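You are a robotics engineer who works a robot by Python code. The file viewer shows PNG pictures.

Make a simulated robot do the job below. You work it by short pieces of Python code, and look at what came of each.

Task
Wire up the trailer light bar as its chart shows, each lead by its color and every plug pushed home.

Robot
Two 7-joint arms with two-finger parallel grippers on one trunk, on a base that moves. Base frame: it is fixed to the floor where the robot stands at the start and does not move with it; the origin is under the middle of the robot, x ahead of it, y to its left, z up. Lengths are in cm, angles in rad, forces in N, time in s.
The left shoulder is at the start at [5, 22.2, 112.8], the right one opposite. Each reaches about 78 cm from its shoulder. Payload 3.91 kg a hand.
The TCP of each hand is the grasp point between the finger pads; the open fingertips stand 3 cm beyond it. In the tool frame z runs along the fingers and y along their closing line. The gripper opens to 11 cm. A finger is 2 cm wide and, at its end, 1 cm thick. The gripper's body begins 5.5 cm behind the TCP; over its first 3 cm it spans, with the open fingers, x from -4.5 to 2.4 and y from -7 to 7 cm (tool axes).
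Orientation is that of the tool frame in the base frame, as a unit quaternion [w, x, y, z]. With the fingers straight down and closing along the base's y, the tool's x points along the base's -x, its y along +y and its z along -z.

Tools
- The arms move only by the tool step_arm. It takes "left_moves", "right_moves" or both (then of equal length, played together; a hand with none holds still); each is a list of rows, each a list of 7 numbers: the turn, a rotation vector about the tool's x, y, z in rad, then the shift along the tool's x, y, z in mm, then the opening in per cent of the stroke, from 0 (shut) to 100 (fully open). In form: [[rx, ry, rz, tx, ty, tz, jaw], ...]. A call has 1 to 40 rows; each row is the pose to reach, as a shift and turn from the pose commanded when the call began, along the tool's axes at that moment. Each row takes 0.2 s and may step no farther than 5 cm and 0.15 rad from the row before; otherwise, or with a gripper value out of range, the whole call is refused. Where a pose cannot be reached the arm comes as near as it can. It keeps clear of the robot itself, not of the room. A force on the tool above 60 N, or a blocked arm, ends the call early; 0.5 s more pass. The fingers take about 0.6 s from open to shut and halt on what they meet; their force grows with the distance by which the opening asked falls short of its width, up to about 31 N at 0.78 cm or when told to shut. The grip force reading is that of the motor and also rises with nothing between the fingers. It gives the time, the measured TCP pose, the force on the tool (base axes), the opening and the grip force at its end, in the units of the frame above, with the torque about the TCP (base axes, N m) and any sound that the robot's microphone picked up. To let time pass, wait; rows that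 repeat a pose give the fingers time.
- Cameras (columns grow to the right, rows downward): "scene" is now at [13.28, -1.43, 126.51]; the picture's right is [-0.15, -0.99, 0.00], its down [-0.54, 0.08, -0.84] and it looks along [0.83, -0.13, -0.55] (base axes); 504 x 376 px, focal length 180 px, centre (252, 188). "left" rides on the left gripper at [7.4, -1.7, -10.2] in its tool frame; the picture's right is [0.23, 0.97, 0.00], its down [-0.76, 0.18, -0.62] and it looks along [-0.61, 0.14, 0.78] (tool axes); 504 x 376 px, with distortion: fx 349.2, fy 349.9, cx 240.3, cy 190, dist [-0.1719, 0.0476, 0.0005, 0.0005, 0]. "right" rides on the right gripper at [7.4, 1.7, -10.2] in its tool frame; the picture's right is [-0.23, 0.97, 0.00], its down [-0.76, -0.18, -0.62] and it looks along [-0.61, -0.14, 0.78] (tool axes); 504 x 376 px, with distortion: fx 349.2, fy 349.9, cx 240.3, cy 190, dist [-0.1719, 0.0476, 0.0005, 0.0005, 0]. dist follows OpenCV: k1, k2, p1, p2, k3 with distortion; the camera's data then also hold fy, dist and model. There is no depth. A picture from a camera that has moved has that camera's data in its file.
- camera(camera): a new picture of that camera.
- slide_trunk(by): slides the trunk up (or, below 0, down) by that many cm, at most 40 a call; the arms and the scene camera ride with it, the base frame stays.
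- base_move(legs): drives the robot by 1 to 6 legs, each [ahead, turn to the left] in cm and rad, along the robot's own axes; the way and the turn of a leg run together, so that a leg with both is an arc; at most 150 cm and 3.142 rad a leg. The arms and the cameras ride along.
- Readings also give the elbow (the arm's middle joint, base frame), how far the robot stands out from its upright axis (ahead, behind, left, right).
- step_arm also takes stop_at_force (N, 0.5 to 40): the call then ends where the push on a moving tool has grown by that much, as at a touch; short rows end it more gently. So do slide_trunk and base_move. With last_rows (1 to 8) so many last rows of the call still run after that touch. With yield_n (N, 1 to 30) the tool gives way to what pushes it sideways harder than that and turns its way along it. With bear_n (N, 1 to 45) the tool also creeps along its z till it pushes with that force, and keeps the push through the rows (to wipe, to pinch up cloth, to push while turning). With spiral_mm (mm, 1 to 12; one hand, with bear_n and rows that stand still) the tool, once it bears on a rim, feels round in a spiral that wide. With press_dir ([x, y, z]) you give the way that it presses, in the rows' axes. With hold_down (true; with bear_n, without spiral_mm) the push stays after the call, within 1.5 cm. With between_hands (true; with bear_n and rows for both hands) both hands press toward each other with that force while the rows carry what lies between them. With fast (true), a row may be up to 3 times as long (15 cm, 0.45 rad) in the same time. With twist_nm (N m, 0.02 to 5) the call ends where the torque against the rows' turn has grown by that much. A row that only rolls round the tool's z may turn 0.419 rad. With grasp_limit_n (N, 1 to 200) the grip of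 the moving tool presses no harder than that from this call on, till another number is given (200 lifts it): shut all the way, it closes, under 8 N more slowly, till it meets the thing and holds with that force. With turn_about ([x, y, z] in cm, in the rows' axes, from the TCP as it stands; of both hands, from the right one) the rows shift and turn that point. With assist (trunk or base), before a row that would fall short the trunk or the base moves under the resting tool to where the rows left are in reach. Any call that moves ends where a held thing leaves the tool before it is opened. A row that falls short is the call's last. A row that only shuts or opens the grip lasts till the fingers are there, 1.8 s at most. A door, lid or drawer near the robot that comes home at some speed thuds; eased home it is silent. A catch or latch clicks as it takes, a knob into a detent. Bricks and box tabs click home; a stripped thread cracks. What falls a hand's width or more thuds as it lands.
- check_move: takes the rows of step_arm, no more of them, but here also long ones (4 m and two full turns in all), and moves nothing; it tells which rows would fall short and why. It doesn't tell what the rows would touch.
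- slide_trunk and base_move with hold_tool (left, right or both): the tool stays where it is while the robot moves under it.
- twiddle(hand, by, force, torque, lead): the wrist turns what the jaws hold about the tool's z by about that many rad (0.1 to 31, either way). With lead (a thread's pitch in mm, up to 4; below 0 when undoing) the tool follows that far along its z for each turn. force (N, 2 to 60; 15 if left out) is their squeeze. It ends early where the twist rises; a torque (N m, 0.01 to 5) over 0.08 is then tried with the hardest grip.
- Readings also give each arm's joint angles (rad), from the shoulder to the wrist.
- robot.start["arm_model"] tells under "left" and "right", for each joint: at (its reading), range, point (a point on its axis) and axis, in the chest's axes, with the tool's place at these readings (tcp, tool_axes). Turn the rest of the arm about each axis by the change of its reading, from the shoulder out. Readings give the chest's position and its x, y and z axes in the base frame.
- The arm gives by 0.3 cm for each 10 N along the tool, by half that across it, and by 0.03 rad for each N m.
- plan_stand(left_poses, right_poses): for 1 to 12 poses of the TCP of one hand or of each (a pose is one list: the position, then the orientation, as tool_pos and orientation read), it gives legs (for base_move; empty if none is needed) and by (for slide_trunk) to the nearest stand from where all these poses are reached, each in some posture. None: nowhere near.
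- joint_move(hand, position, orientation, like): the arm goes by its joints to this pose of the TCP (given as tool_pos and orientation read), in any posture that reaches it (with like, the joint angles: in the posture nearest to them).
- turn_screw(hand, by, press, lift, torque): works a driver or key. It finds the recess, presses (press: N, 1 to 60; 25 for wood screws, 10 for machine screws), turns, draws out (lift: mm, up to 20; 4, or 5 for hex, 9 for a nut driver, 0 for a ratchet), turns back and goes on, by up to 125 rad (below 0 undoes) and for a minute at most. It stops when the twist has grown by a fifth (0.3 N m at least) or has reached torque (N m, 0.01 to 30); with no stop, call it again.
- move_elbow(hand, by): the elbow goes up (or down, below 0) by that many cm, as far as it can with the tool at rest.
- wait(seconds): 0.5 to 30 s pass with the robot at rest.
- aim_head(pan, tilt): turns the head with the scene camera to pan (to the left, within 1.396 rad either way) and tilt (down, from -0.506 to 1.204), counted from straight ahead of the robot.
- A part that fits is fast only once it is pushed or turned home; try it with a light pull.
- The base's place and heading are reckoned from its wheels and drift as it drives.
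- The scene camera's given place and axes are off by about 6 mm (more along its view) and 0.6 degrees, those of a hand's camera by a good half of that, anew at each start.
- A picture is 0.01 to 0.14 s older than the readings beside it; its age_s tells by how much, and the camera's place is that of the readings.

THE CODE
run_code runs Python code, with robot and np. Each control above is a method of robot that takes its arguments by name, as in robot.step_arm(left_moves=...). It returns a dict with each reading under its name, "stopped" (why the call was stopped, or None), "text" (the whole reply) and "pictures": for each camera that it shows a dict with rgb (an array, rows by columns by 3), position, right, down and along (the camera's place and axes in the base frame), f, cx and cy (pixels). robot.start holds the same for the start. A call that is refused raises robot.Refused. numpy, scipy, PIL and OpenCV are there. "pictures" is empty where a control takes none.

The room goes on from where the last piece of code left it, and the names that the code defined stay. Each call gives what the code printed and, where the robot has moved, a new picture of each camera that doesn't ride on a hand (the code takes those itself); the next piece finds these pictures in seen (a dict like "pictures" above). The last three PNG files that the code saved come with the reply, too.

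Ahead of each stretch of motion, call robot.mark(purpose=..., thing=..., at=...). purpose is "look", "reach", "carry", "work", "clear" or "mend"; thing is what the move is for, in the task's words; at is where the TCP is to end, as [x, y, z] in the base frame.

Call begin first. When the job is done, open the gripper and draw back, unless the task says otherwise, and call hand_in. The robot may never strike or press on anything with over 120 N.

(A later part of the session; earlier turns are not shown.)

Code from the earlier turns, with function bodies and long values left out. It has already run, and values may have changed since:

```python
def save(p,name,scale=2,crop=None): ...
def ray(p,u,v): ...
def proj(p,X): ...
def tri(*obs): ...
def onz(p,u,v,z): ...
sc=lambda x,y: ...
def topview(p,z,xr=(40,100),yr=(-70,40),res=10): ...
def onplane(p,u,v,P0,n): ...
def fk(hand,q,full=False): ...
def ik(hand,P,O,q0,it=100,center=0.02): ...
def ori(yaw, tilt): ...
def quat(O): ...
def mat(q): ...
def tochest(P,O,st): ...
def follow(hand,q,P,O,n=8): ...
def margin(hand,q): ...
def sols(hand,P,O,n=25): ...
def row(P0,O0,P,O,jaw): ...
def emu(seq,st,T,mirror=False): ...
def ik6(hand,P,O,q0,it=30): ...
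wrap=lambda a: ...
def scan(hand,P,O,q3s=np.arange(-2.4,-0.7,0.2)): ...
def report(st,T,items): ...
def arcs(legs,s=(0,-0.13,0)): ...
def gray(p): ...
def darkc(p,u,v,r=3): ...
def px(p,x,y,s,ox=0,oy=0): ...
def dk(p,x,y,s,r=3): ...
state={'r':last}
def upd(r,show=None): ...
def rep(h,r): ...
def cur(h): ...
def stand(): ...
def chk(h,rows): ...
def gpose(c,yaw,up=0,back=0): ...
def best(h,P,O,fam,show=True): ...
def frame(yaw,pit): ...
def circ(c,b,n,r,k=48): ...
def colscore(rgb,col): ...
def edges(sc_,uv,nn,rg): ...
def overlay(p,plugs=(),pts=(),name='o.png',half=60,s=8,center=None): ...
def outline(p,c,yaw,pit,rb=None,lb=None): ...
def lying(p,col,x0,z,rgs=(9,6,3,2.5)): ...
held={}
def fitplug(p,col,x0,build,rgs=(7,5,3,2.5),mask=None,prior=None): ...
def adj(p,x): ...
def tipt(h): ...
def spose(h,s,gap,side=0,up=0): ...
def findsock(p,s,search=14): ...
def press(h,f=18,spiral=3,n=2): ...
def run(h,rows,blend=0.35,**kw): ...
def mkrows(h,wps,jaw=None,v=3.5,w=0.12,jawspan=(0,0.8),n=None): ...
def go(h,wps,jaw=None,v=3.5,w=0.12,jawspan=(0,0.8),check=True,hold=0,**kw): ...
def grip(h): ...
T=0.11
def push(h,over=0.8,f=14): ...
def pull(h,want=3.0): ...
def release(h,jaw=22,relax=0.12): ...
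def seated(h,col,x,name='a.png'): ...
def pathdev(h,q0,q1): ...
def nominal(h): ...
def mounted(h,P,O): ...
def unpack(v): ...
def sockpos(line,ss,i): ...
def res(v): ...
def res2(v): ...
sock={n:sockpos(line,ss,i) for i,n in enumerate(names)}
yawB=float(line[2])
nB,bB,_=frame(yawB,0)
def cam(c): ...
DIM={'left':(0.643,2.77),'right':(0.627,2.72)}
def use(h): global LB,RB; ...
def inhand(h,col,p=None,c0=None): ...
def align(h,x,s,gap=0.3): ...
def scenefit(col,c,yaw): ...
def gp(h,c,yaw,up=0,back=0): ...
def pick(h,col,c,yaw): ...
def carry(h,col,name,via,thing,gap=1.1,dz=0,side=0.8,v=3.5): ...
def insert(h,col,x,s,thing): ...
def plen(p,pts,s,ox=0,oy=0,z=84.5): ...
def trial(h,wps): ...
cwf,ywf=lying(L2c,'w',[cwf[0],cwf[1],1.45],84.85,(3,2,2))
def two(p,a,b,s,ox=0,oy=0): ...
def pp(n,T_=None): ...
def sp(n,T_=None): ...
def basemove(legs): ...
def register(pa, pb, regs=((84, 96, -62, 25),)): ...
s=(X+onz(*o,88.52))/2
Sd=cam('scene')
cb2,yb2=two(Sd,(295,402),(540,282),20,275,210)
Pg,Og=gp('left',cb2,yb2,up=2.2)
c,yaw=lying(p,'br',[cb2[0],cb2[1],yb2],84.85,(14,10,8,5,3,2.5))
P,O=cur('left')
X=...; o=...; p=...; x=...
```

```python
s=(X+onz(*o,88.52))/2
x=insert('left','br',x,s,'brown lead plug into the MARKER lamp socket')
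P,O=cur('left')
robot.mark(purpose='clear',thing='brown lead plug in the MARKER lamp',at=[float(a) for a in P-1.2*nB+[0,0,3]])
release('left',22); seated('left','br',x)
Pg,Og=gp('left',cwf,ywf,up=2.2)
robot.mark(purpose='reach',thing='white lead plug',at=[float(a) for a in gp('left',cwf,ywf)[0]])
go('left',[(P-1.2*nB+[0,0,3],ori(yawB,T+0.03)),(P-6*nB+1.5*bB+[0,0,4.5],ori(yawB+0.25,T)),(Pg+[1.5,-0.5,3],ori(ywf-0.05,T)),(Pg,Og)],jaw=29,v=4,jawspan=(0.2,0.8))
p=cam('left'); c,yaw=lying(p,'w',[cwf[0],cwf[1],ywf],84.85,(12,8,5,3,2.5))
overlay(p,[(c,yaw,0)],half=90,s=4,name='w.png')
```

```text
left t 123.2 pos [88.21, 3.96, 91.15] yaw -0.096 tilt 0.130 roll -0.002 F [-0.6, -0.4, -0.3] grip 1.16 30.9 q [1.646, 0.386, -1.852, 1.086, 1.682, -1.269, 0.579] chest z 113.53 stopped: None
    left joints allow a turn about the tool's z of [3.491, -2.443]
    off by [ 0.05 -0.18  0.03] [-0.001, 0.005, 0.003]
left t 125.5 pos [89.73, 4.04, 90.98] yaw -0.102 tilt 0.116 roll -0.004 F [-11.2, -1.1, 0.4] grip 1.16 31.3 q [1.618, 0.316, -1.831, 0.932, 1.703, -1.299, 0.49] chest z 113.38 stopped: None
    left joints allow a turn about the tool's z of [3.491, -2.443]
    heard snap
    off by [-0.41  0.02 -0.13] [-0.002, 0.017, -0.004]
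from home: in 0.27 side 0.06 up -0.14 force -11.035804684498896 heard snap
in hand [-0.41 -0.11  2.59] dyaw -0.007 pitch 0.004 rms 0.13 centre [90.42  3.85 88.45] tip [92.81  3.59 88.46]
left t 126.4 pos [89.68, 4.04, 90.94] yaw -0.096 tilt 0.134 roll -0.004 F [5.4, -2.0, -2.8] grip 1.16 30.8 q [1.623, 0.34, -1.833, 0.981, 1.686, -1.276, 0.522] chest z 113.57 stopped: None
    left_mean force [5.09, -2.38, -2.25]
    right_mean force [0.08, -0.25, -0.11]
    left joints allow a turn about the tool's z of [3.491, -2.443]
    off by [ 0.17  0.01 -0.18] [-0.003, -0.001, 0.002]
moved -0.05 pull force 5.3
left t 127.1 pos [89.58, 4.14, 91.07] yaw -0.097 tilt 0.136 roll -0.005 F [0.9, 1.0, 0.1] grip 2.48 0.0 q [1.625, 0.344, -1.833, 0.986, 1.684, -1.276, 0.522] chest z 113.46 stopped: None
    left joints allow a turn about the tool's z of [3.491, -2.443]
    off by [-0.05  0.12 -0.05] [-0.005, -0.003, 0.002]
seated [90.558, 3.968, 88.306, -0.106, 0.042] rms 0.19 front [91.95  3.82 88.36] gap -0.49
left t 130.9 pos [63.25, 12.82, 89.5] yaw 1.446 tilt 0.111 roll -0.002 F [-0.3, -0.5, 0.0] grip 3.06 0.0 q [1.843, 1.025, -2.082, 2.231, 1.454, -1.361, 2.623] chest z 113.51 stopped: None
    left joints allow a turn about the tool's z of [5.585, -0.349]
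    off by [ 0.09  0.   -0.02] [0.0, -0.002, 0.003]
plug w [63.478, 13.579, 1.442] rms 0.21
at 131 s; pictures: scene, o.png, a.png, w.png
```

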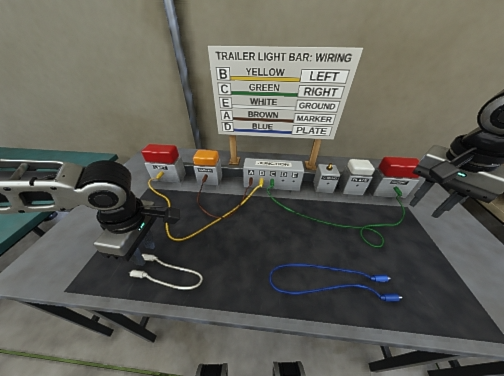

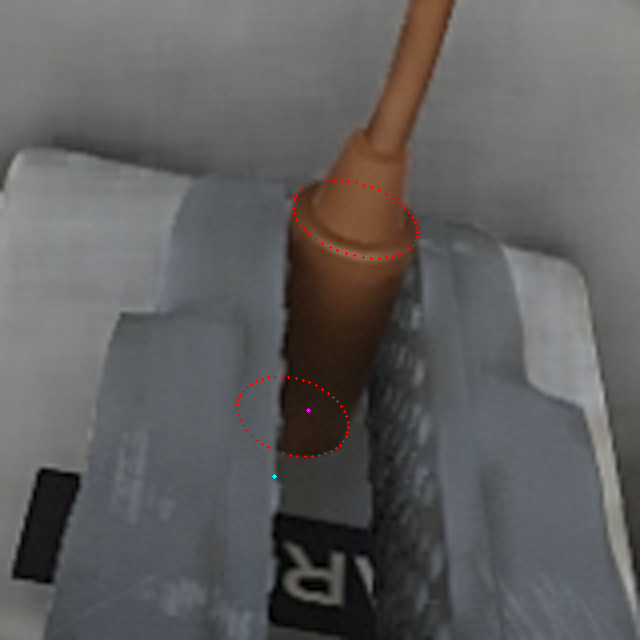

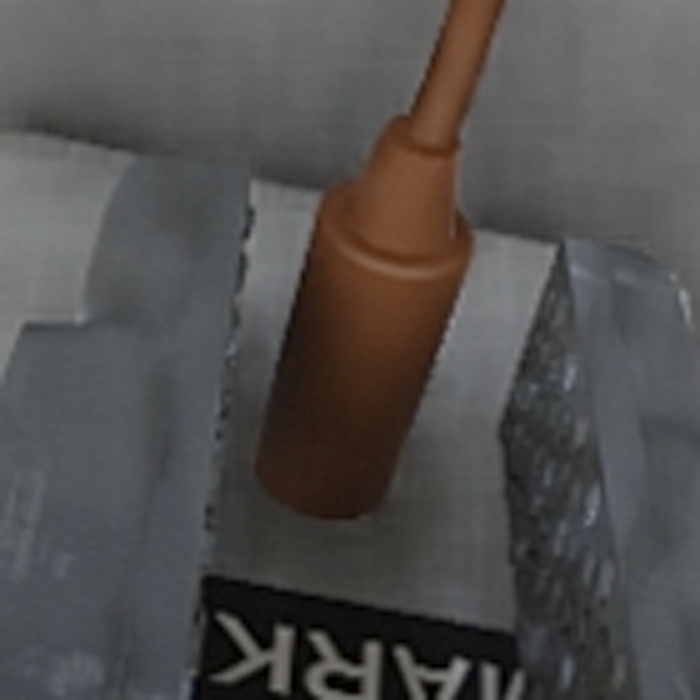

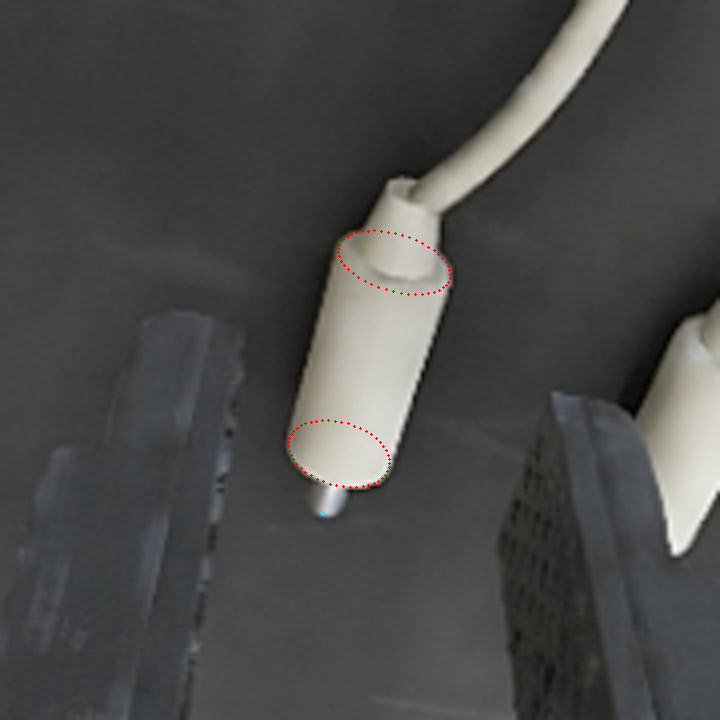

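```python
Sb=cam('scene')
pick('left','w',c,yaw)
assert 1.0<state['r']['left_grip_width']<1.35
P,O=cur('left')
robot.mark(purpose='carry',thing='white lead plug to junction socket E',at=[float(a) for a in spose('left',sock['E'],0)[0]])
r=go('left',[(P+[0.5,-1.5,4],O),([66,-12,93],ori(0.45,T))],v=3.2)
assert not r['stopped']
basemove([[2.0,-0.24]])
free=['D','E','GROUND','PLATE']
Sc=cam('scene'); save(Sc,'s.png',3)
p,x=inhand('left','w'); overlay(p,[(x[:3],x[3],x[4])],half=80,s=4)
save(p,'l.png',2)
```

```text
left t 132.2 pos [63.41, 13.01, 87.32] yaw 1.446 tilt 0.111 roll -0.002 F [0.3, -0.5, 0.5] grip 3.06 0.0 q [1.785, 1.012, -2.101, 2.204, 1.396, -1.319, 2.63] chest z 113.5 stopped: None
    left joints allow a turn about the tool's z of [5.585, -0.349]
    off by [ 0.01 -0.    0.  ] [0.0, -0.002, 0.004]
left t 132.7 pos [63.42, 13.01, 87.32] yaw 1.442 tilt 0.111 roll 0.001 F [0.6, -1.2, -0.8] grip 1.14 30.6 q [1.785, 1.014, -2.101, 2.204, 1.395, -1.319, 2.625] chest z 113.5 stopped: None
    left_mean force [0.2, -0.06, -0.03]
    right_mean force [-0.21, 0.29, 0.04]
    left joints allow a turn about the tool's z of [5.585, -0.349]
    off by [ 0.01 -0.    0.  ] [0.001, 0.002, -0.001]
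in hand [-0.23 -0.06  2.51] dyaw 0.002 pitch 0.008 rms 0.16 centre [63.55 13.51 84.85] tip [63.85 15.89 84.87]
left t 136.4 pos [65.81, -12.09, 93.04] yaw 0.446 tilt 0.107 roll 0.000 F [-1.3, -0.4, -0.9] grip 1.14 31.2 q [1.777, 0.206, -1.831, 1.868, 1.609, -1.358, 2.072] chest z 113.48 stopped: None
    left joints allow a turn about the tool's z of [5.061, -0.873]
    off by [-0.19 -0.09  0.04] [-0.001, 0.003, -0.004]
[31.12, -12.11, -0.223] [ 31.32 -12.19  -0.22 113.66] None
left [ 66.87 -20.89  92.94]
right [ 59.94 -58.1   99.98]
in hand [-0.3  -0.    2.51] dyaw 0.007 pitch 0.014 rms 0.20 centre [ 67.42 -20.77  90.48] tip [ 69.76 -20.26  90.51]
at 138 s; pictures: scene, s.png, o.png, l.png
```

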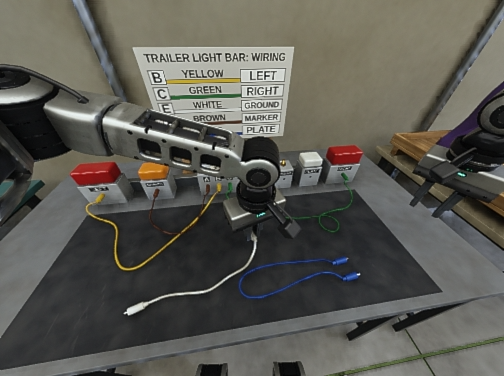

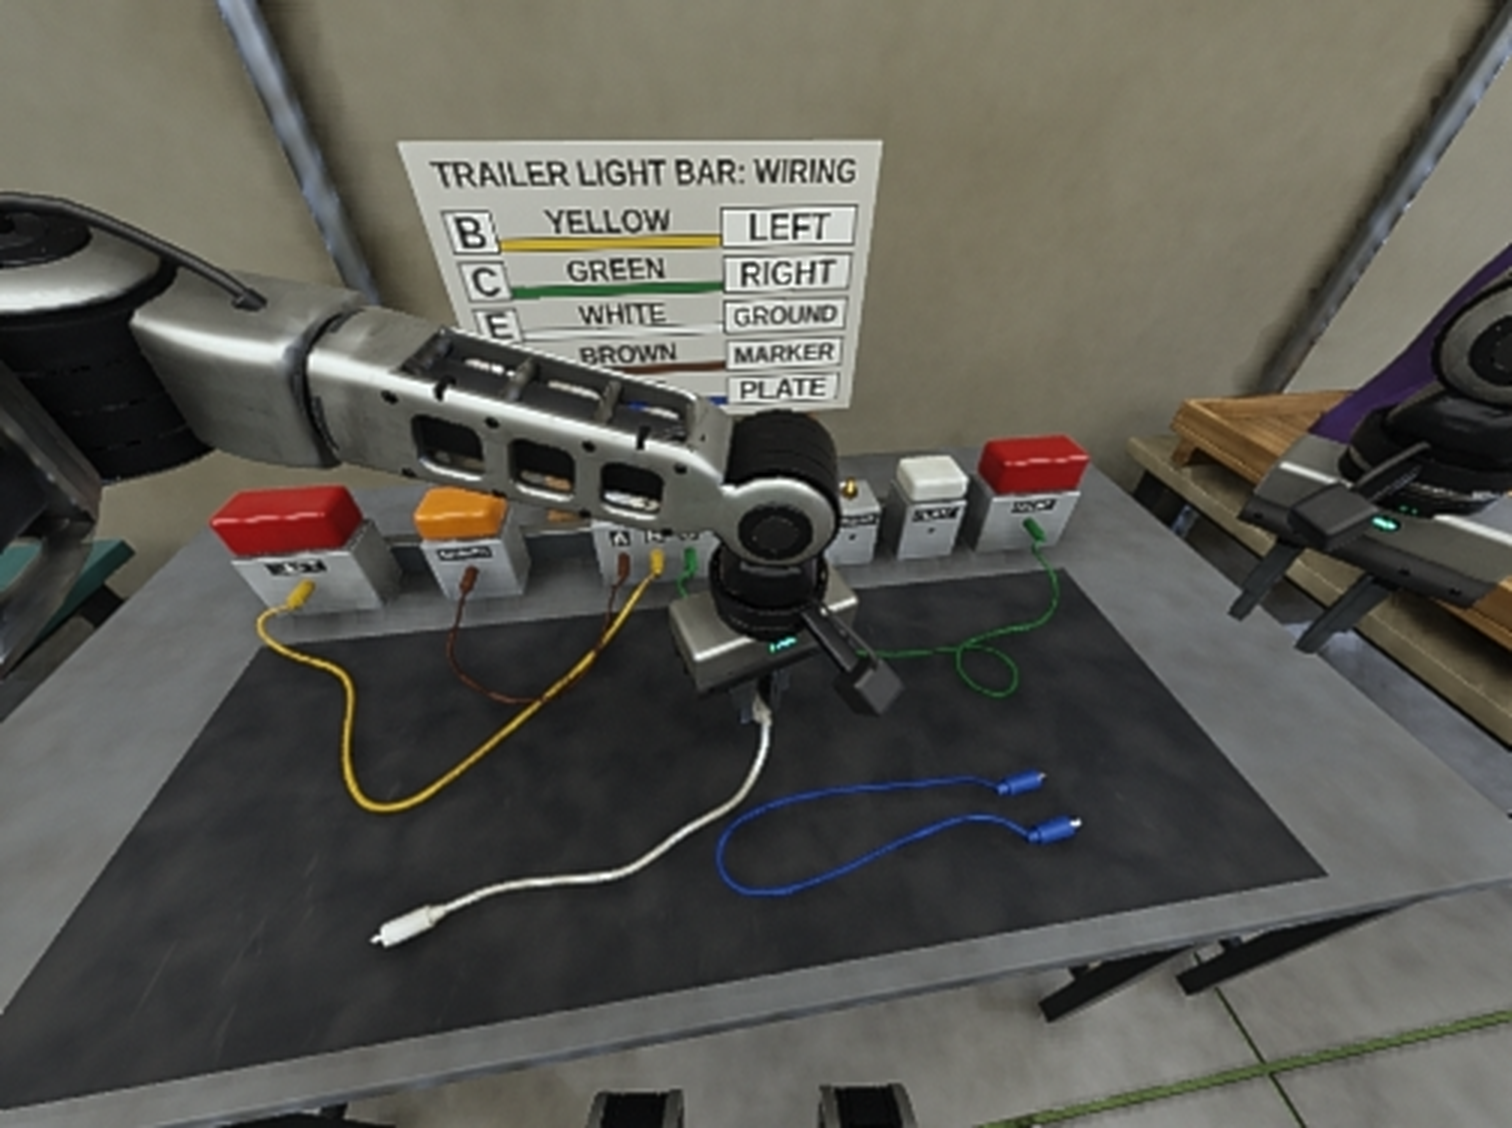

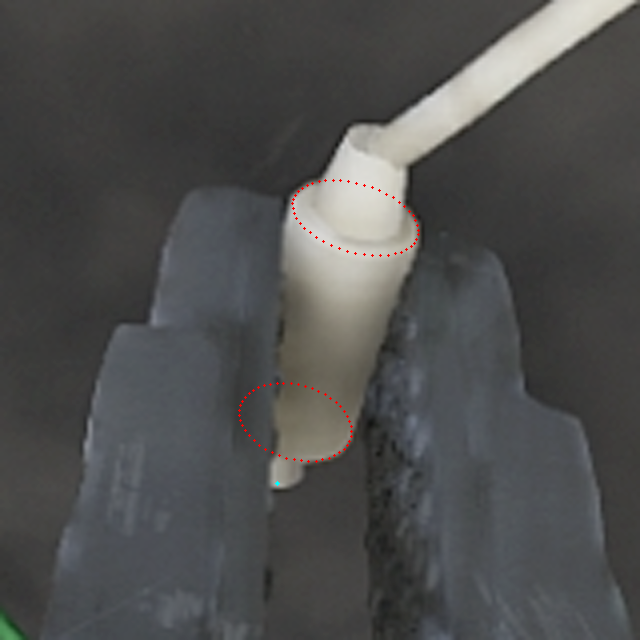

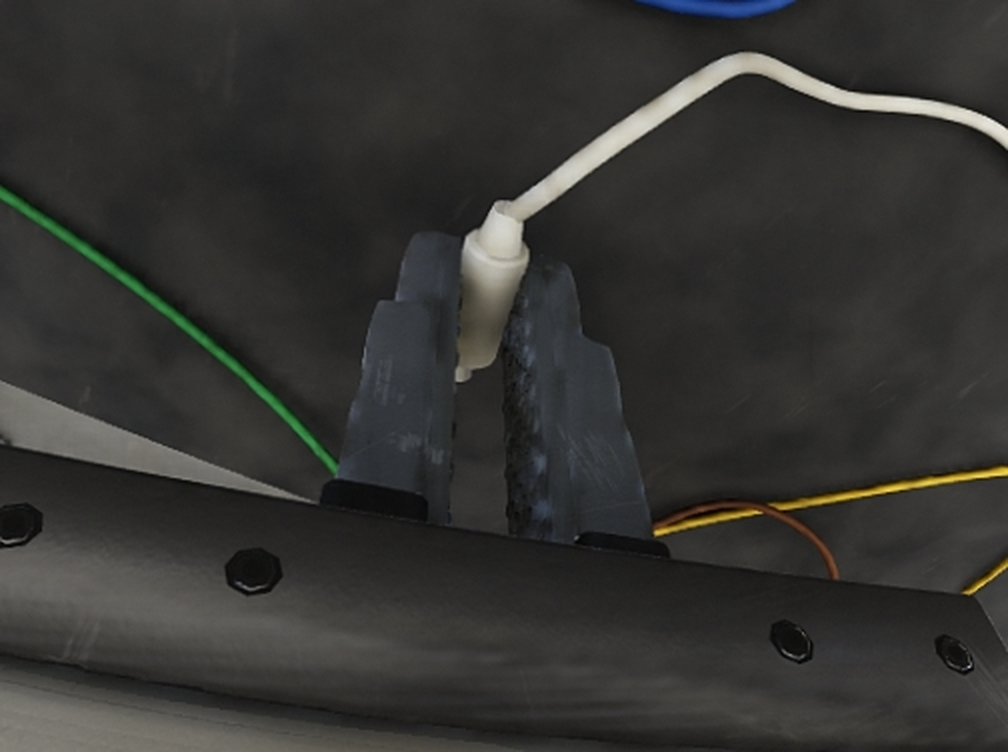

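```python
free=['GROUND','PLATE']; register(Sb,Sc)
hw=held['left']
p,x,X,o=carry('left','w','E',lambda Pe:[([75,-35,93],ori(yawB,T)),(Pe-3*nB-1.2*bB+[0,0,0.8],ori(yawB,T+0.02))],'white lead plug to junction socket E',side=0.75,v=2.8)
save(cam('scene'),'s.png',5,(130,140,380,310))
```

```text
GROUND [-0.05 -0.3   0.  ] [0.23 0.32 0.  ]
PLATE [-0.23 -0.22  0.  ] [0.28 0.26 0.  ]
left t 141.2 pos [84.29, -26.49, 91.15] yaw -0.096 tilt 0.126 roll 0.002 F [-1.2, -0.3, 0.1] grip 1.14 31.2 q [1.614, -0.021, -1.808, 0.969, 1.627, -1.344, 1.119] chest z 113.65 stopped: None
    left joints allow a turn about the tool's z of [4.014, -1.92]
    off by [-0.    0.03  0.21] [0.002, 0.004, 0.003]
in hand [ 0.01 -0.    2.53] dyaw 0.006 pitch 0.012 rms 0.40 centre [ 84.59 -26.52  88.64] tip [ 86.98 -26.73  88.67]
socket px 240.7 211.9 radius 0.322 on plane [ 88.49 -25.95  88.61] at height [ 88.57 -25.94  88.54] expected [ 88.46 -26.18  88.54]
at 142 s; pictures: scene, o.png, s.png
```

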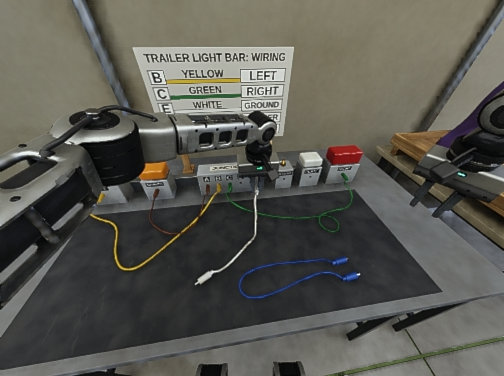

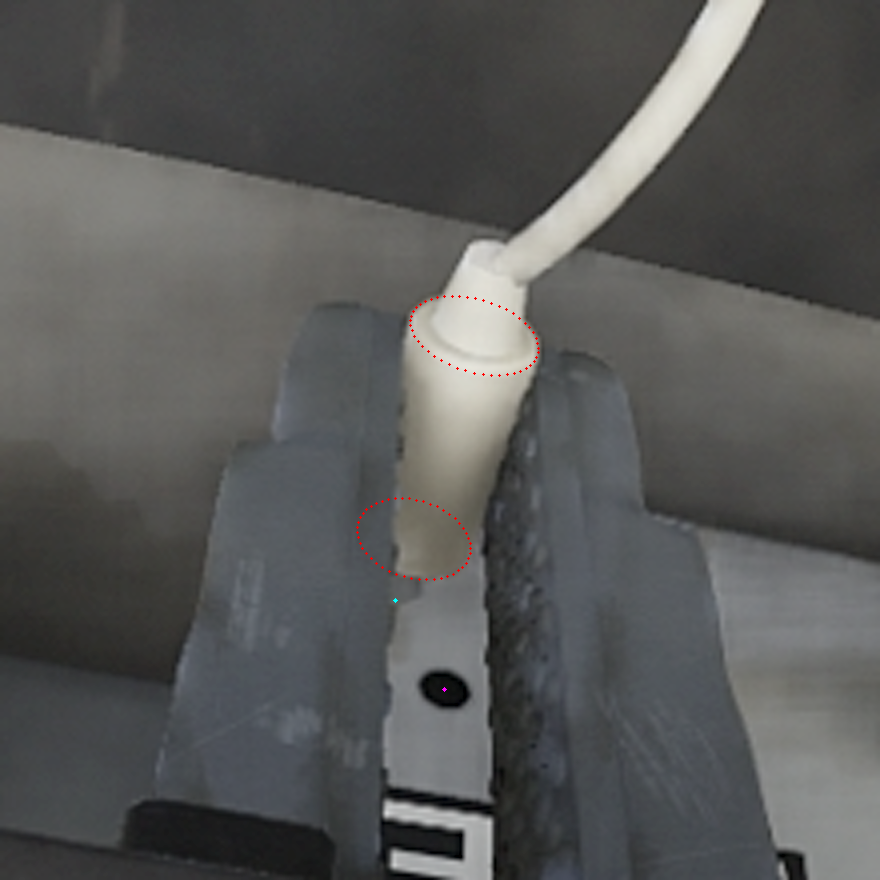

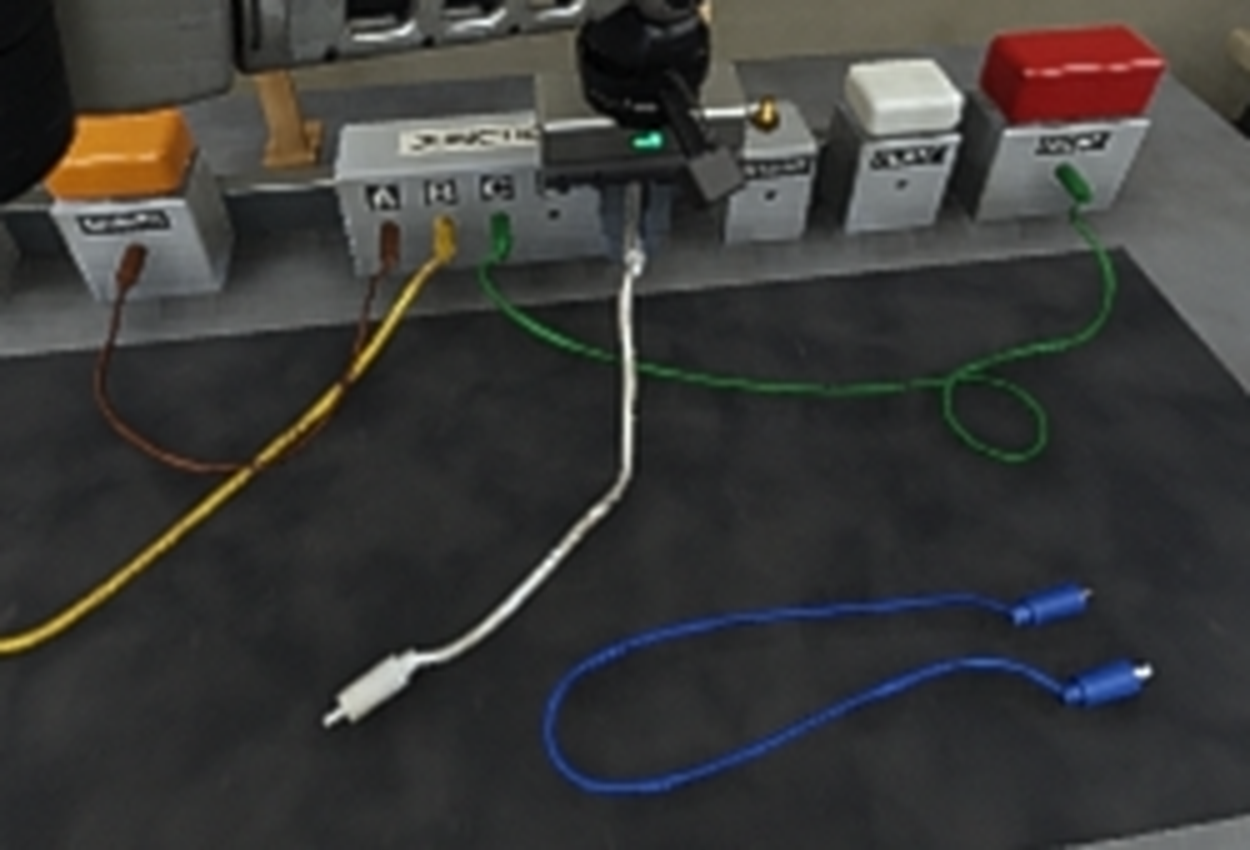

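```python
for n in sock: sock[n]=sock[n]+[0.2,0.25,0]
sA=sock['A'].copy()
s=onz(*o,88.5)
x=insert('left','w',x,s,'white lead plug into junction socket E')
P,O=cur('left'); park=np.array([68,19,103.])
robot.mark(purpose='clear',thing='white lead plug in junction socket E',at=[float(a) for a in park])
release('left',22); seated('left','w',x)
go('left',[(P-1.0*nB+[0,0,3],ori(yawB,T+0.03)),(P-6*nB+4*bB+[0,0,7],ori(yawB,T)),(park,ori(-0.2,T))],jaw=60,v=4.2,jawspan=(0.3,0.9))
Sd=cam('scene'); save(Sd,'s.png',8,(180,240,370,300))
```

```text
left t 142.6 pos [85.59, -25.58, 90.95] yaw -0.098 tilt 0.140 roll -0.001 F [0.7, -0.2, -1.1] grip 1.14 30.9 q [1.607, -0.005, -1.806, 0.944, 1.618, -1.337, 1.08] chest z 113.65 stopped: None
    left joints allow a turn about the tool's z of [4.014, -1.92]
    off by [-0.02  0.06 -0.01] [-0.002, -0.005, 0.001]
left t 145.4 pos [86.87, -25.87, 90.89] yaw -0.098 tilt 0.124 roll 0.004 F [-2.8, 1.3, 0.1] grip 1.13 30.9 q [1.587, -0.054, -1.789, 0.812, 1.627, -1.36, 0.995] chest z 113.65 stopped: stopped in row 9 (left hand): the force on the tool changed by as much as was asked; the commanded pose now lies on the row's line, as far along as the tool got
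    left joints allow a turn about the tool's z of [4.014, -1.92]
    heard snap
    stopped in row 9 (left hand) the force on the tool changed by as much as was asked; the commanded pose now lies on the row's line, as far along as the tool got
from home: in -0.02 side -0.10 up -0.07 force -2.9150714082872096 heard snap
in hand [-0.28  0.08  2.51] dyaw 0.005 pitch 0.033 rms 0.16 centre [ 87.46 -25.84  88.44] tip [ 89.85 -26.06  88.52]
left t 146.3 pos [86.77, -25.82, 90.86] yaw -0.098 tilt 0.142 roll -0.001 F [2.3, -1.7, -0.2] grip 1.13 30.8 q [1.592, -0.038, -1.794, 0.853, 1.611, -1.342, 1.025] chest z 113.65 stopped: None
    left_mean force [2.08, -1.04, -0.82]
    right_mean force [-0.08, 0.14, -0.22]
    left joints allow a turn about the tool's z of [4.014, -1.92]
    off by [ 0.18 -0.   -0.03] [-0.007, -0.018, -0.0]
moved -0.10 pull force 2.2
left t 147.0 pos [86.79, -25.81, 90.86] yaw -0.098 tilt 0.132 roll 0.000 F [0.2, 0.7, -0.9] grip 2.45 0.1 q [1.59, -0.045, -1.791, 0.834, 1.618, -1.349, 1.011] chest z 113.65 stopped: None
    left joints allow a turn about the tool's z of [4.014, -1.92]
    off by [ 0.08  0.02 -0.03] [-0.004, -0.008, -0.0]
seated [87.237, -25.837, 88.57, -0.088, -0.003] rms 0.13 front [ 88.63 -25.96  88.57] gap 0.03
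left t 150.7 pos [68.05, 19.15, 102.7] yaw -0.201 tilt 0.124 roll -0.010 F [-0.1, -0.1, 0.2] grip 6.42 0.1 q [2.028, 1.728, -1.663, 2.272, 1.691, -1.78, 0.579] chest z 113.5 stopped: None
    left joints allow a turn about the tool's z of [3.491, -2.269]
    off by [ 0.05  0.15 -0.3 ] [-0.012, -0.011, -0.001]
at 151 s; pictures: scene, o.png, a.png, s.png
```

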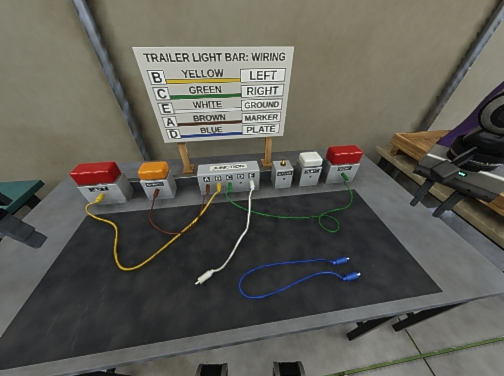

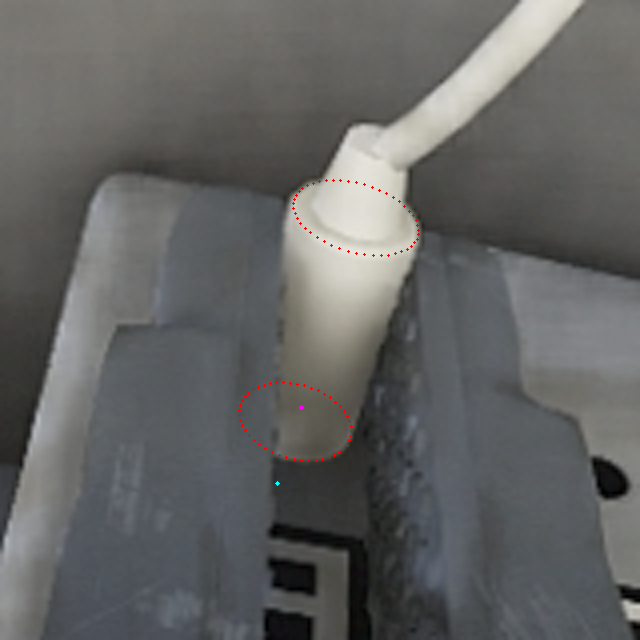

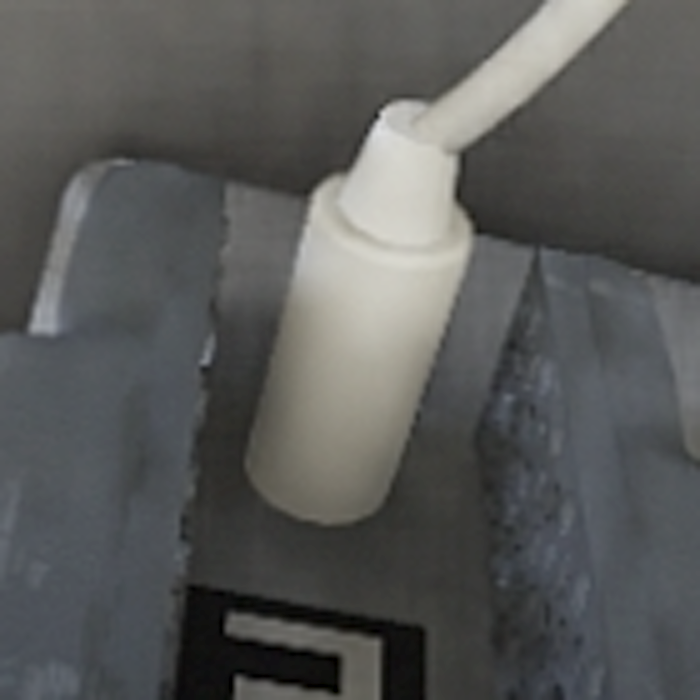

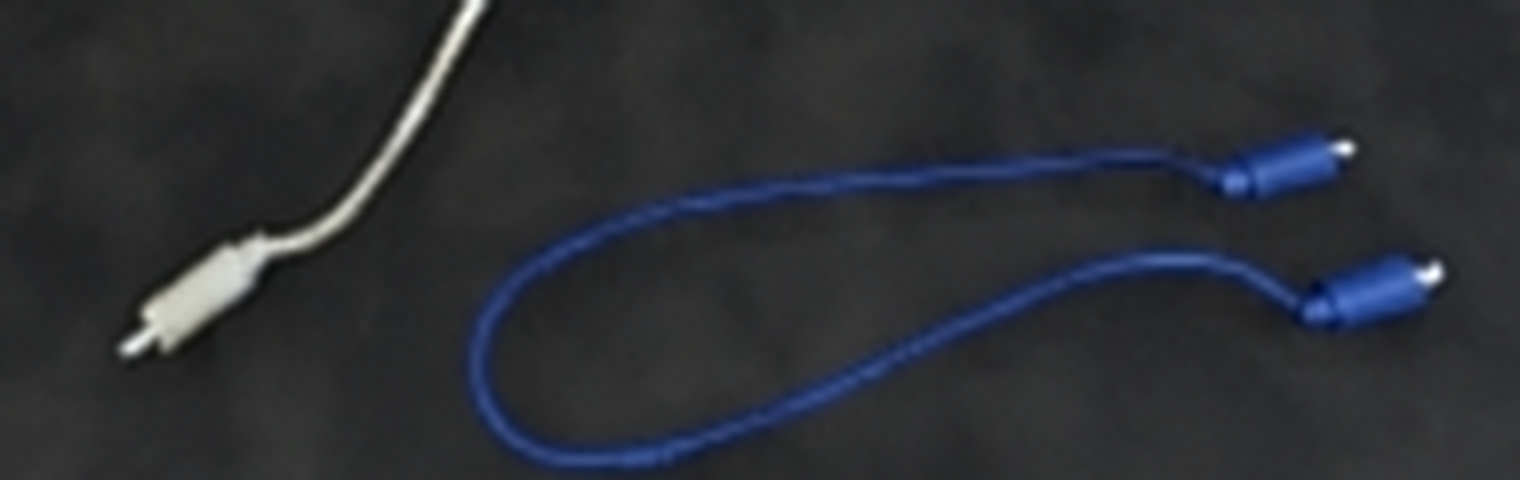

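```python
cw2,yw2=two(Sd,(265,243),(120,355),8,180,240)
cblf,yblf=two(Sd,(1224,185),(1354,146),8,180,240); cbln,ybln=two(Sd,(1304,314),(1444,269),8,180,240); print(cw2,yw2,cblf,yblf,cbln,ybln)
P,O=cur('right'); y0=wrap(np.arctan2(O[1,1],O[0,1])-np.pi/2); ye=min(yw2,y0+3.1); print(y0,ye)
Pg,Og=gp('right',cw2,ye,up=2.2)
robot.mark(purpose='reach',thing='second white lead plug',at=[float(a) for a in gp('right',cw2,yw2)[0]])
go('right',[([63,-33,96],ori((y0+ye)/2,T)),(Pg+[0.8,-2,2.5],ori(ye-0.15,T)),(Pg,Og)],jaw=29,v=4.2,w=0.14)
use('right'); p=cam('right'); c,yaw=lying(p,'w',[cw2[0],cw2[1],yw2],84.85,(14,10,8,5,3,2.5))
overlay(p,[(c,yaw,0)],half=90,s=4)
```

```text
[62.42 -8.67 84.85] 2.0473633460334746 [ 58.22 -41.07  84.85] -1.5446371394156702 [ 54.34 -41.17  84.85] -1.5473643506743657
-1.1358588508162217 1.9641411491837784
right t 156.2 pos [62.54, -9.15, 89.65] yaw 1.967 tilt 0.110 roll -0.003 F [-0.4, -0.3, 0.2] grip 3.07 0.1 q [1.667, -0.023, -1.824, 1.768, 1.662, -1.201, -0.431] chest z 113.73 stopped: None
    right joints allow a turn about the tool's z of [3.491, -2.443]
    off by [-0.1   0.05  0.13] [0.002, -0.003, 0.003]
plug w [62.324, -8.804, 2.057] rms 0.53
at 156 s; pictures: scene, o.png
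```

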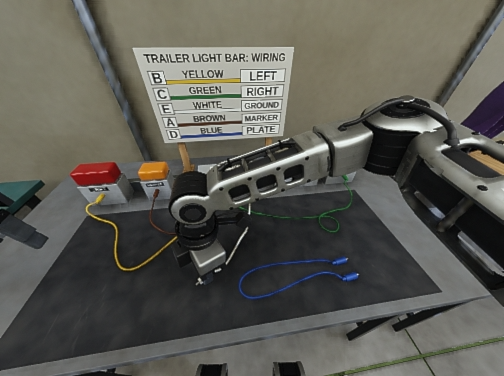

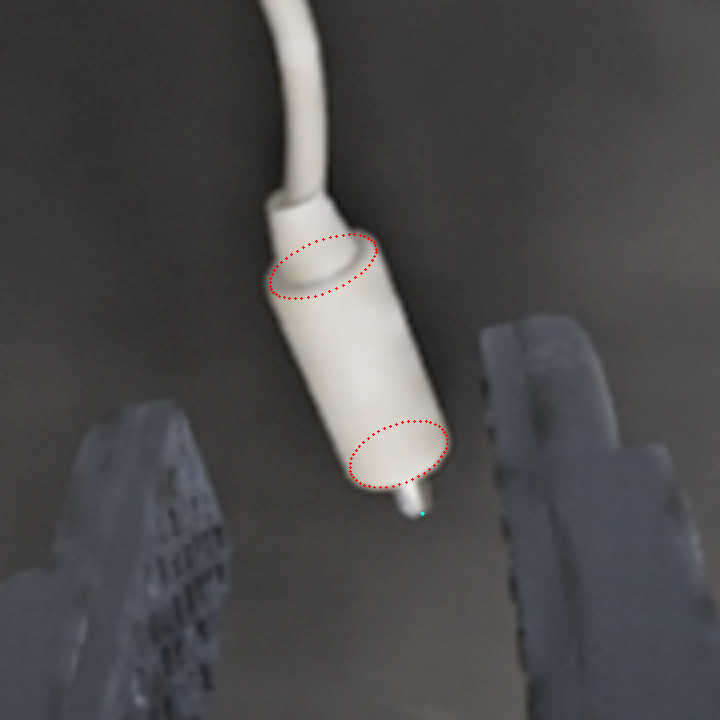

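```python
DIM['right']=(0.66,2.8)
pick('right','w',c,yaw)
P,O=cur('right')
p,x,X,o=carry('right','w','GROUND',lambda Pe:[(P+[2.2,-2.2,4],O),(Pe-4.5*nB+1.5*bB+[0,0,1.0],ori(yawB+0.15,T))],'white lead plug to the GROUND socket',side=0.8)
```

```text
right t 157.5 pos [62.67, -9.35, 87.35] yaw 2.051 tilt 0.108 roll -0.000 F [0.0, 0.4, 0.3] grip 3.07 0.1 q [1.621, -0.033, -1.861, 1.742, 1.627, -1.182, -0.524] chest z 113.73 stopped: None
    right joints allow a turn about the tool's z of [3.491, -2.443]
    off by [ 0.08 -0.04  0.03] [-0.002, -0.001, -0.006]
right t 158.1 pos [62.69, -9.34, 87.39] yaw 2.053 tilt 0.107 roll -0.003 F [0.6, 1.0, 1.6] grip 1.16 31.1 q [1.621, -0.031, -1.859, 1.744, 1.627, -1.182, -0.524] chest z 113.73 stopped: None
    left_mean force [-0.2, 0.13, -0.05]
    right_mean force [0.48, 0.25, 0.76]
    right joints allow a turn about the tool's z of [3.491, -2.443]
    off by [ 0.07 -0.02  0.06] [-0.0, -0.004, -0.002]
in hand [-0.35  0.2   2.6 ] dyaw -0.009 pitch -0.005 rms 0.20 centre [62.23 -8.87 84.84] tip [61.14 -6.73 84.83]
right t 163.4 pos [83.47, -36.34, 90.88] yaw -0.094 tilt 0.130 roll -0.004 F [-0.9, -0.1, 0.1] grip 1.15 30.4 q [1.716, 0.375, -1.955, 1.253, 1.717, -1.208, 0.719] chest z 113.63 stopped: None
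    right joints allow a turn about the tool's z of [2.269, -3.665]
    off by [ 0.04 -0.11 -0.14] [-0.004, -0.0, 0.005]
in hand [-0.23  0.01  2.61] dyaw 0.001 pitch 0.013 rms 0.21 centre [ 84.04 -36.4   88.32] tip [ 86.43 -36.62  88.36]
socket px 239.1 202.7 radius 0.303 on plane [ 87.53 -37.34  88.31] at height [ 87.29 -37.27  88.54] expected [ 87.54 -37.24  88.54]
at 163 s; pictures: scene, o.png
```

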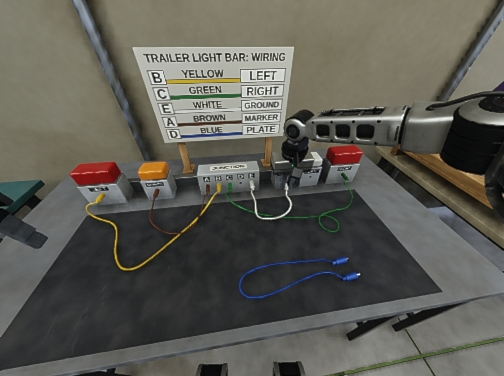

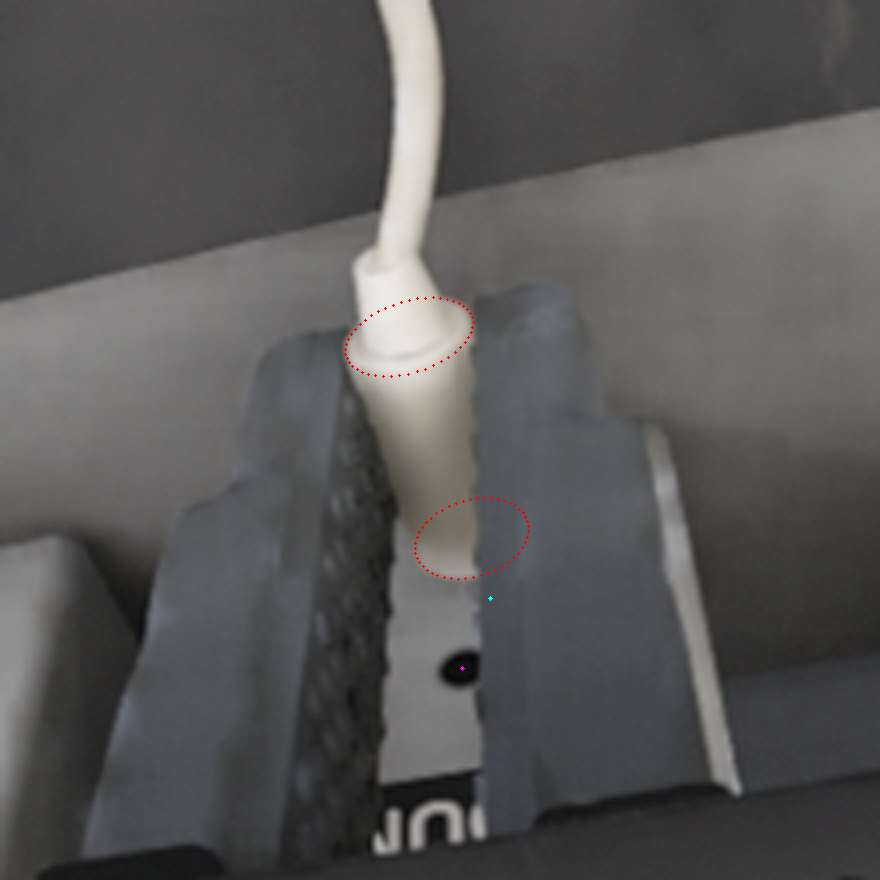

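```python
s=(X+onz(*o,88.52))/2-0.04*bB
x=insert('right','w',x,s,'white lead plug into the GROUND socket')
P,O=cur('right')
robot.mark(purpose='clear',thing='white lead plug in the GROUND socket',at=[float(a) for a in P-1.2*nB+[0,0,3]])
release('right',22); seated('right','w',x)
DIM['right']=(0.635,2.74); use('right')
Pg,Og=gp('right',cbln,ybln,up=2.0)
robot.mark(purpose='reach',thing='blue lead plug',at=[float(a) for a in gp('right',cbln,ybln)[0]])
go('right',[(P-1.2*nB+[0,0,3],ori(yawB,T+0.03)),(P-6*nB-0.5*bB+[0,0,4.5],ori(yawB-0.2,T)),(Pg+[2,0,2.5],ori(ybln+0.05,T)),(Pg,Og)],jaw=29,v=4,jawspan=(0.2,0.8))
p=cam('right'); c,yaw=lying(p,'bl',[cbln[0],cbln[1],ybln],84.85,(12,8,5,3,2.5))
overlay(p,[(c,yaw,0)],half=110,s=4,name='w.png')
```

```text
right t 164.2 pos [84.19, -37.05, 91.04] yaw -0.104 tilt 0.132 roll 0.005 F [0.0, 0.5, -0.9] grip 1.15 30.9 q [1.703, 0.372, -1.944, 1.201, 1.728, -1.211, 0.681] chest z 113.63 stopped: None
    right joints allow a turn about the tool's z of [2.269, -3.665]
    off by [ 0.04 -0.02  0.11] [0.005, 0.002, -0.005]
right t 166.9 pos [85.55, -36.98, 90.96] yaw -0.096 tilt 0.114 roll 0.001 F [-3.8, -0.2, 0.5] grip 1.15 31.2 q [1.676, 0.321, -1.922, 1.086, 1.745, -1.244, 0.616] chest z 113.63 stopped: stopped in row 9 (right hand): the force on the tool changed by as much as was asked; the commanded pose now lies on the row's line, as far along as the tool got
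    right joints allow a turn about the tool's z of [2.443, -3.491]
    heard snap
    stopped in row 9 (right hand) the force on the tool changed by as much as was asked; the commanded pose now lies on the row's line, as far along as the tool got
from home: in 0.09 side 0.19 up 0.03 force -3.7614605610442804 heard snap
in hand [-0.26 -0.15  2.9 ] dyaw -0.003 pitch 0.010 rms 0.71 centre [ 86.13 -37.19  88.1 ] tip [ 88.51 -37.42  88.13]
right t 167.7 pos [85.56, -37.03, 90.91] yaw -0.096 tilt 0.130 roll 0.002 F [3.8, 1.4, -1.9] grip 1.15 31.2 q [1.681, 0.335, -1.925, 1.121, 1.728, -1.225, 0.635] chest z 113.65 stopped: None
    left_mean force [0.24, -0.03, 0.22]
    right_mean force [3.67, 1.47, -2.59]
    right joints allow a turn about the tool's z of [2.443, -3.665]
    off by [ 0.33 -0.07 -0.06] [-0.001, -0.016, 0.0]
moved 0.01 pull force 3.5
right t 168.5 pos [85.31, -37.19, 90.92] yaw -0.104 tilt 0.132 roll 0.001 F [0.4, 0.4, -0.1] grip 2.46 0.0 q [1.681, 0.337, -1.923, 1.119, 1.728, -1.227, 0.642] chest z 113.5 stopped: None
    right joints allow a turn about the tool's z of [2.443, -3.491]
    off by [-0.04 -0.22 -0.05] [-0.002, -0.018, -0.008]
seated [86.37, -37.262, 88.085, -0.092, 0.063] rms 0.24 front [ 87.76 -37.39  88.17] gap -0.24
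right t 172.1 pos [54.47, -40.58, 89.02] yaw -1.548 tilt 0.112 roll 0.009 F [0.3, -0.1, 0.8] grip 3.07 0.1 q [1.85, 1.045, -2.138, 2.442, 1.354, -1.354, 2.724] chest z 113.51 stopped: None
    right joints allow a turn about the tool's z of [0.175, -5.76]
    off by [ 0.14  0.02 -0.3 ] [-0.002, -0.009, -0.0]
plug bl [54.637, -40.994, -1.55] rms 0.17
at 172 s; pictures: scene, o.png, a.png, w.png
```

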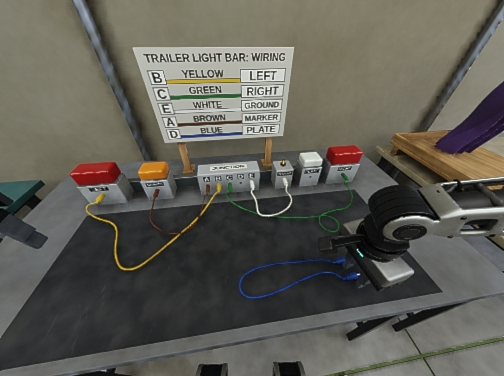

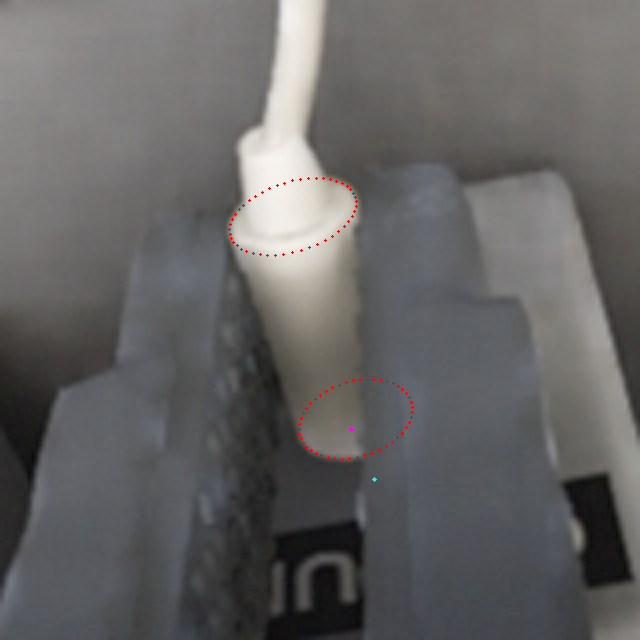

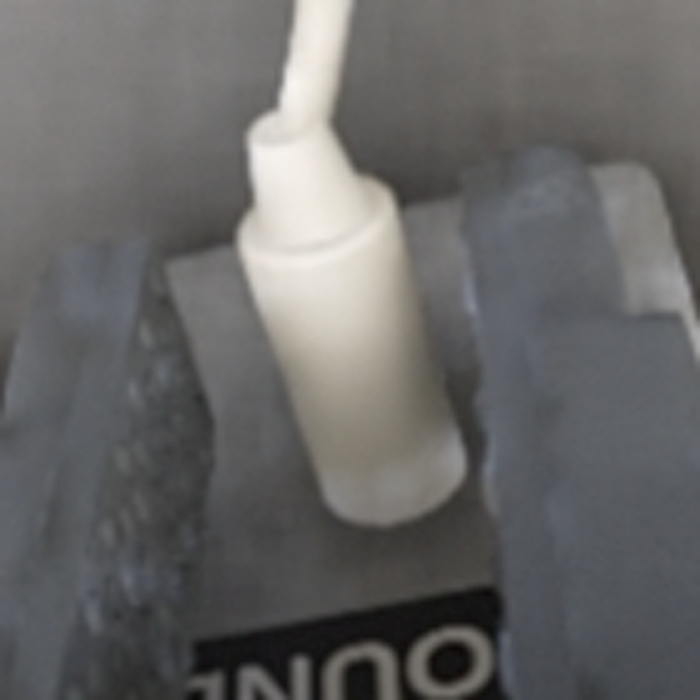

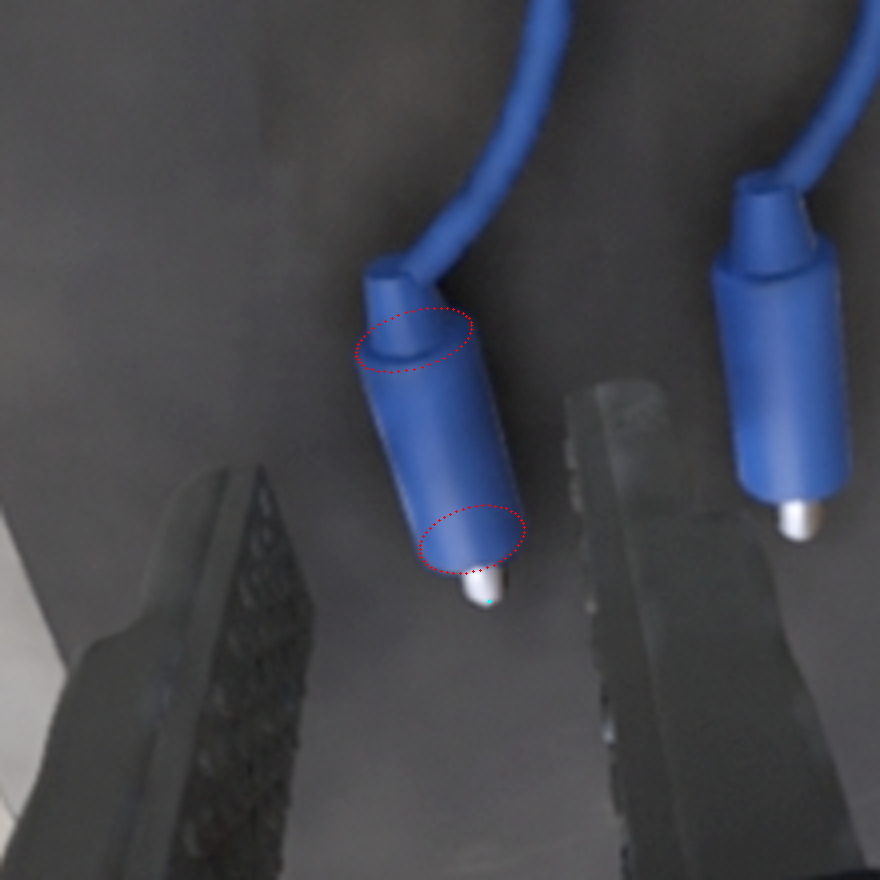

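```python
cblf,yblf=lying(p,'bl',[cblf[0]+0.3,cblf[1]+0.15,yblf],84.85,(10,6,3,2.5))
pick('right','bl',c,yaw)
P,O=cur('right')
p,x,X,o=carry('right','bl','PLATE',lambda Pe:[(P+[0.9,0,4.5],O),(Pe-4.5*nB+0.5*bB+[0,0,1.2],ori(yawB-0.12,T))],'blue lead plug to the PLATE lamp',side=0.9)
```

```text
plug bl [58.501, -40.887, -1.548] rms 0.19
right t 173.3 pos [54.55, -40.52, 87.25] yaw -1.548 tilt 0.112 roll 0.003 F [-1.4, 0.2, 3.1] grip 3.07 1.0 q [1.742, 1.038, -2.091, 2.416, 1.295, -1.363, 2.73] chest z 113.56 stopped: None
    right joints allow a turn about the tool's z of [0.175, -5.76]
    off by [-0.08 -0.1  -0.07] [-0.002, -0.003, 0.002]
right t 173.9 pos [54.51, -40.51, 87.25] yaw -1.548 tilt 0.113 roll 0.002 F [-1.2, -0.9, 3.8] grip 1.16 31.4 q [1.742, 1.038, -2.089, 2.416, 1.295, -1.363, 2.73] chest z 113.56 stopped: None
    left_mean force [0.46, 0.2, 0.07]
    right_mean force [-1.48, 0.1, 3.49]
    right joints allow a turn about the tool's z of [0.175, -5.76]
    off by [-0.09 -0.05 -0.04] [-0.003, -0.001, 0.001]
in hand [-0.17 -0.12  2.43] dyaw 0.001 pitch 0.011 rms 0.18 centre [ 54.4  -40.95  84.85] tip [ 54.46 -43.35  84.88]
right t 178.0 pos [82.8, -45.25, 90.78] yaw -0.100 tilt 0.138 roll -0.001 F [-0.5, 1.0, -0.5] grip 1.17 30.9 q [1.67, 0.565, -1.883, 1.239, 1.665, -1.239, 0.538] chest z 113.56 stopped: None
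    right joints allow a turn about the tool's z of [2.443, -3.491]
    off by [ 0.06  0.02 -0.1 ] [-0.002, -0.008, -0.001]
in hand [-0.06 -0.09  2.44] dyaw 0.002 pitch 0.026 rms 0.17 centre [ 83.19 -45.38  88.37] tip [ 85.57 -45.62  88.43]
socket px 228.9 201.7 radius 0.313 on plane [ 86.59 -46.81  88.39] at height [ 86.43 -46.75  88.54] expected [ 86.6  -46.68  88.54]
at 178 s; pictures: scene, o.png
```

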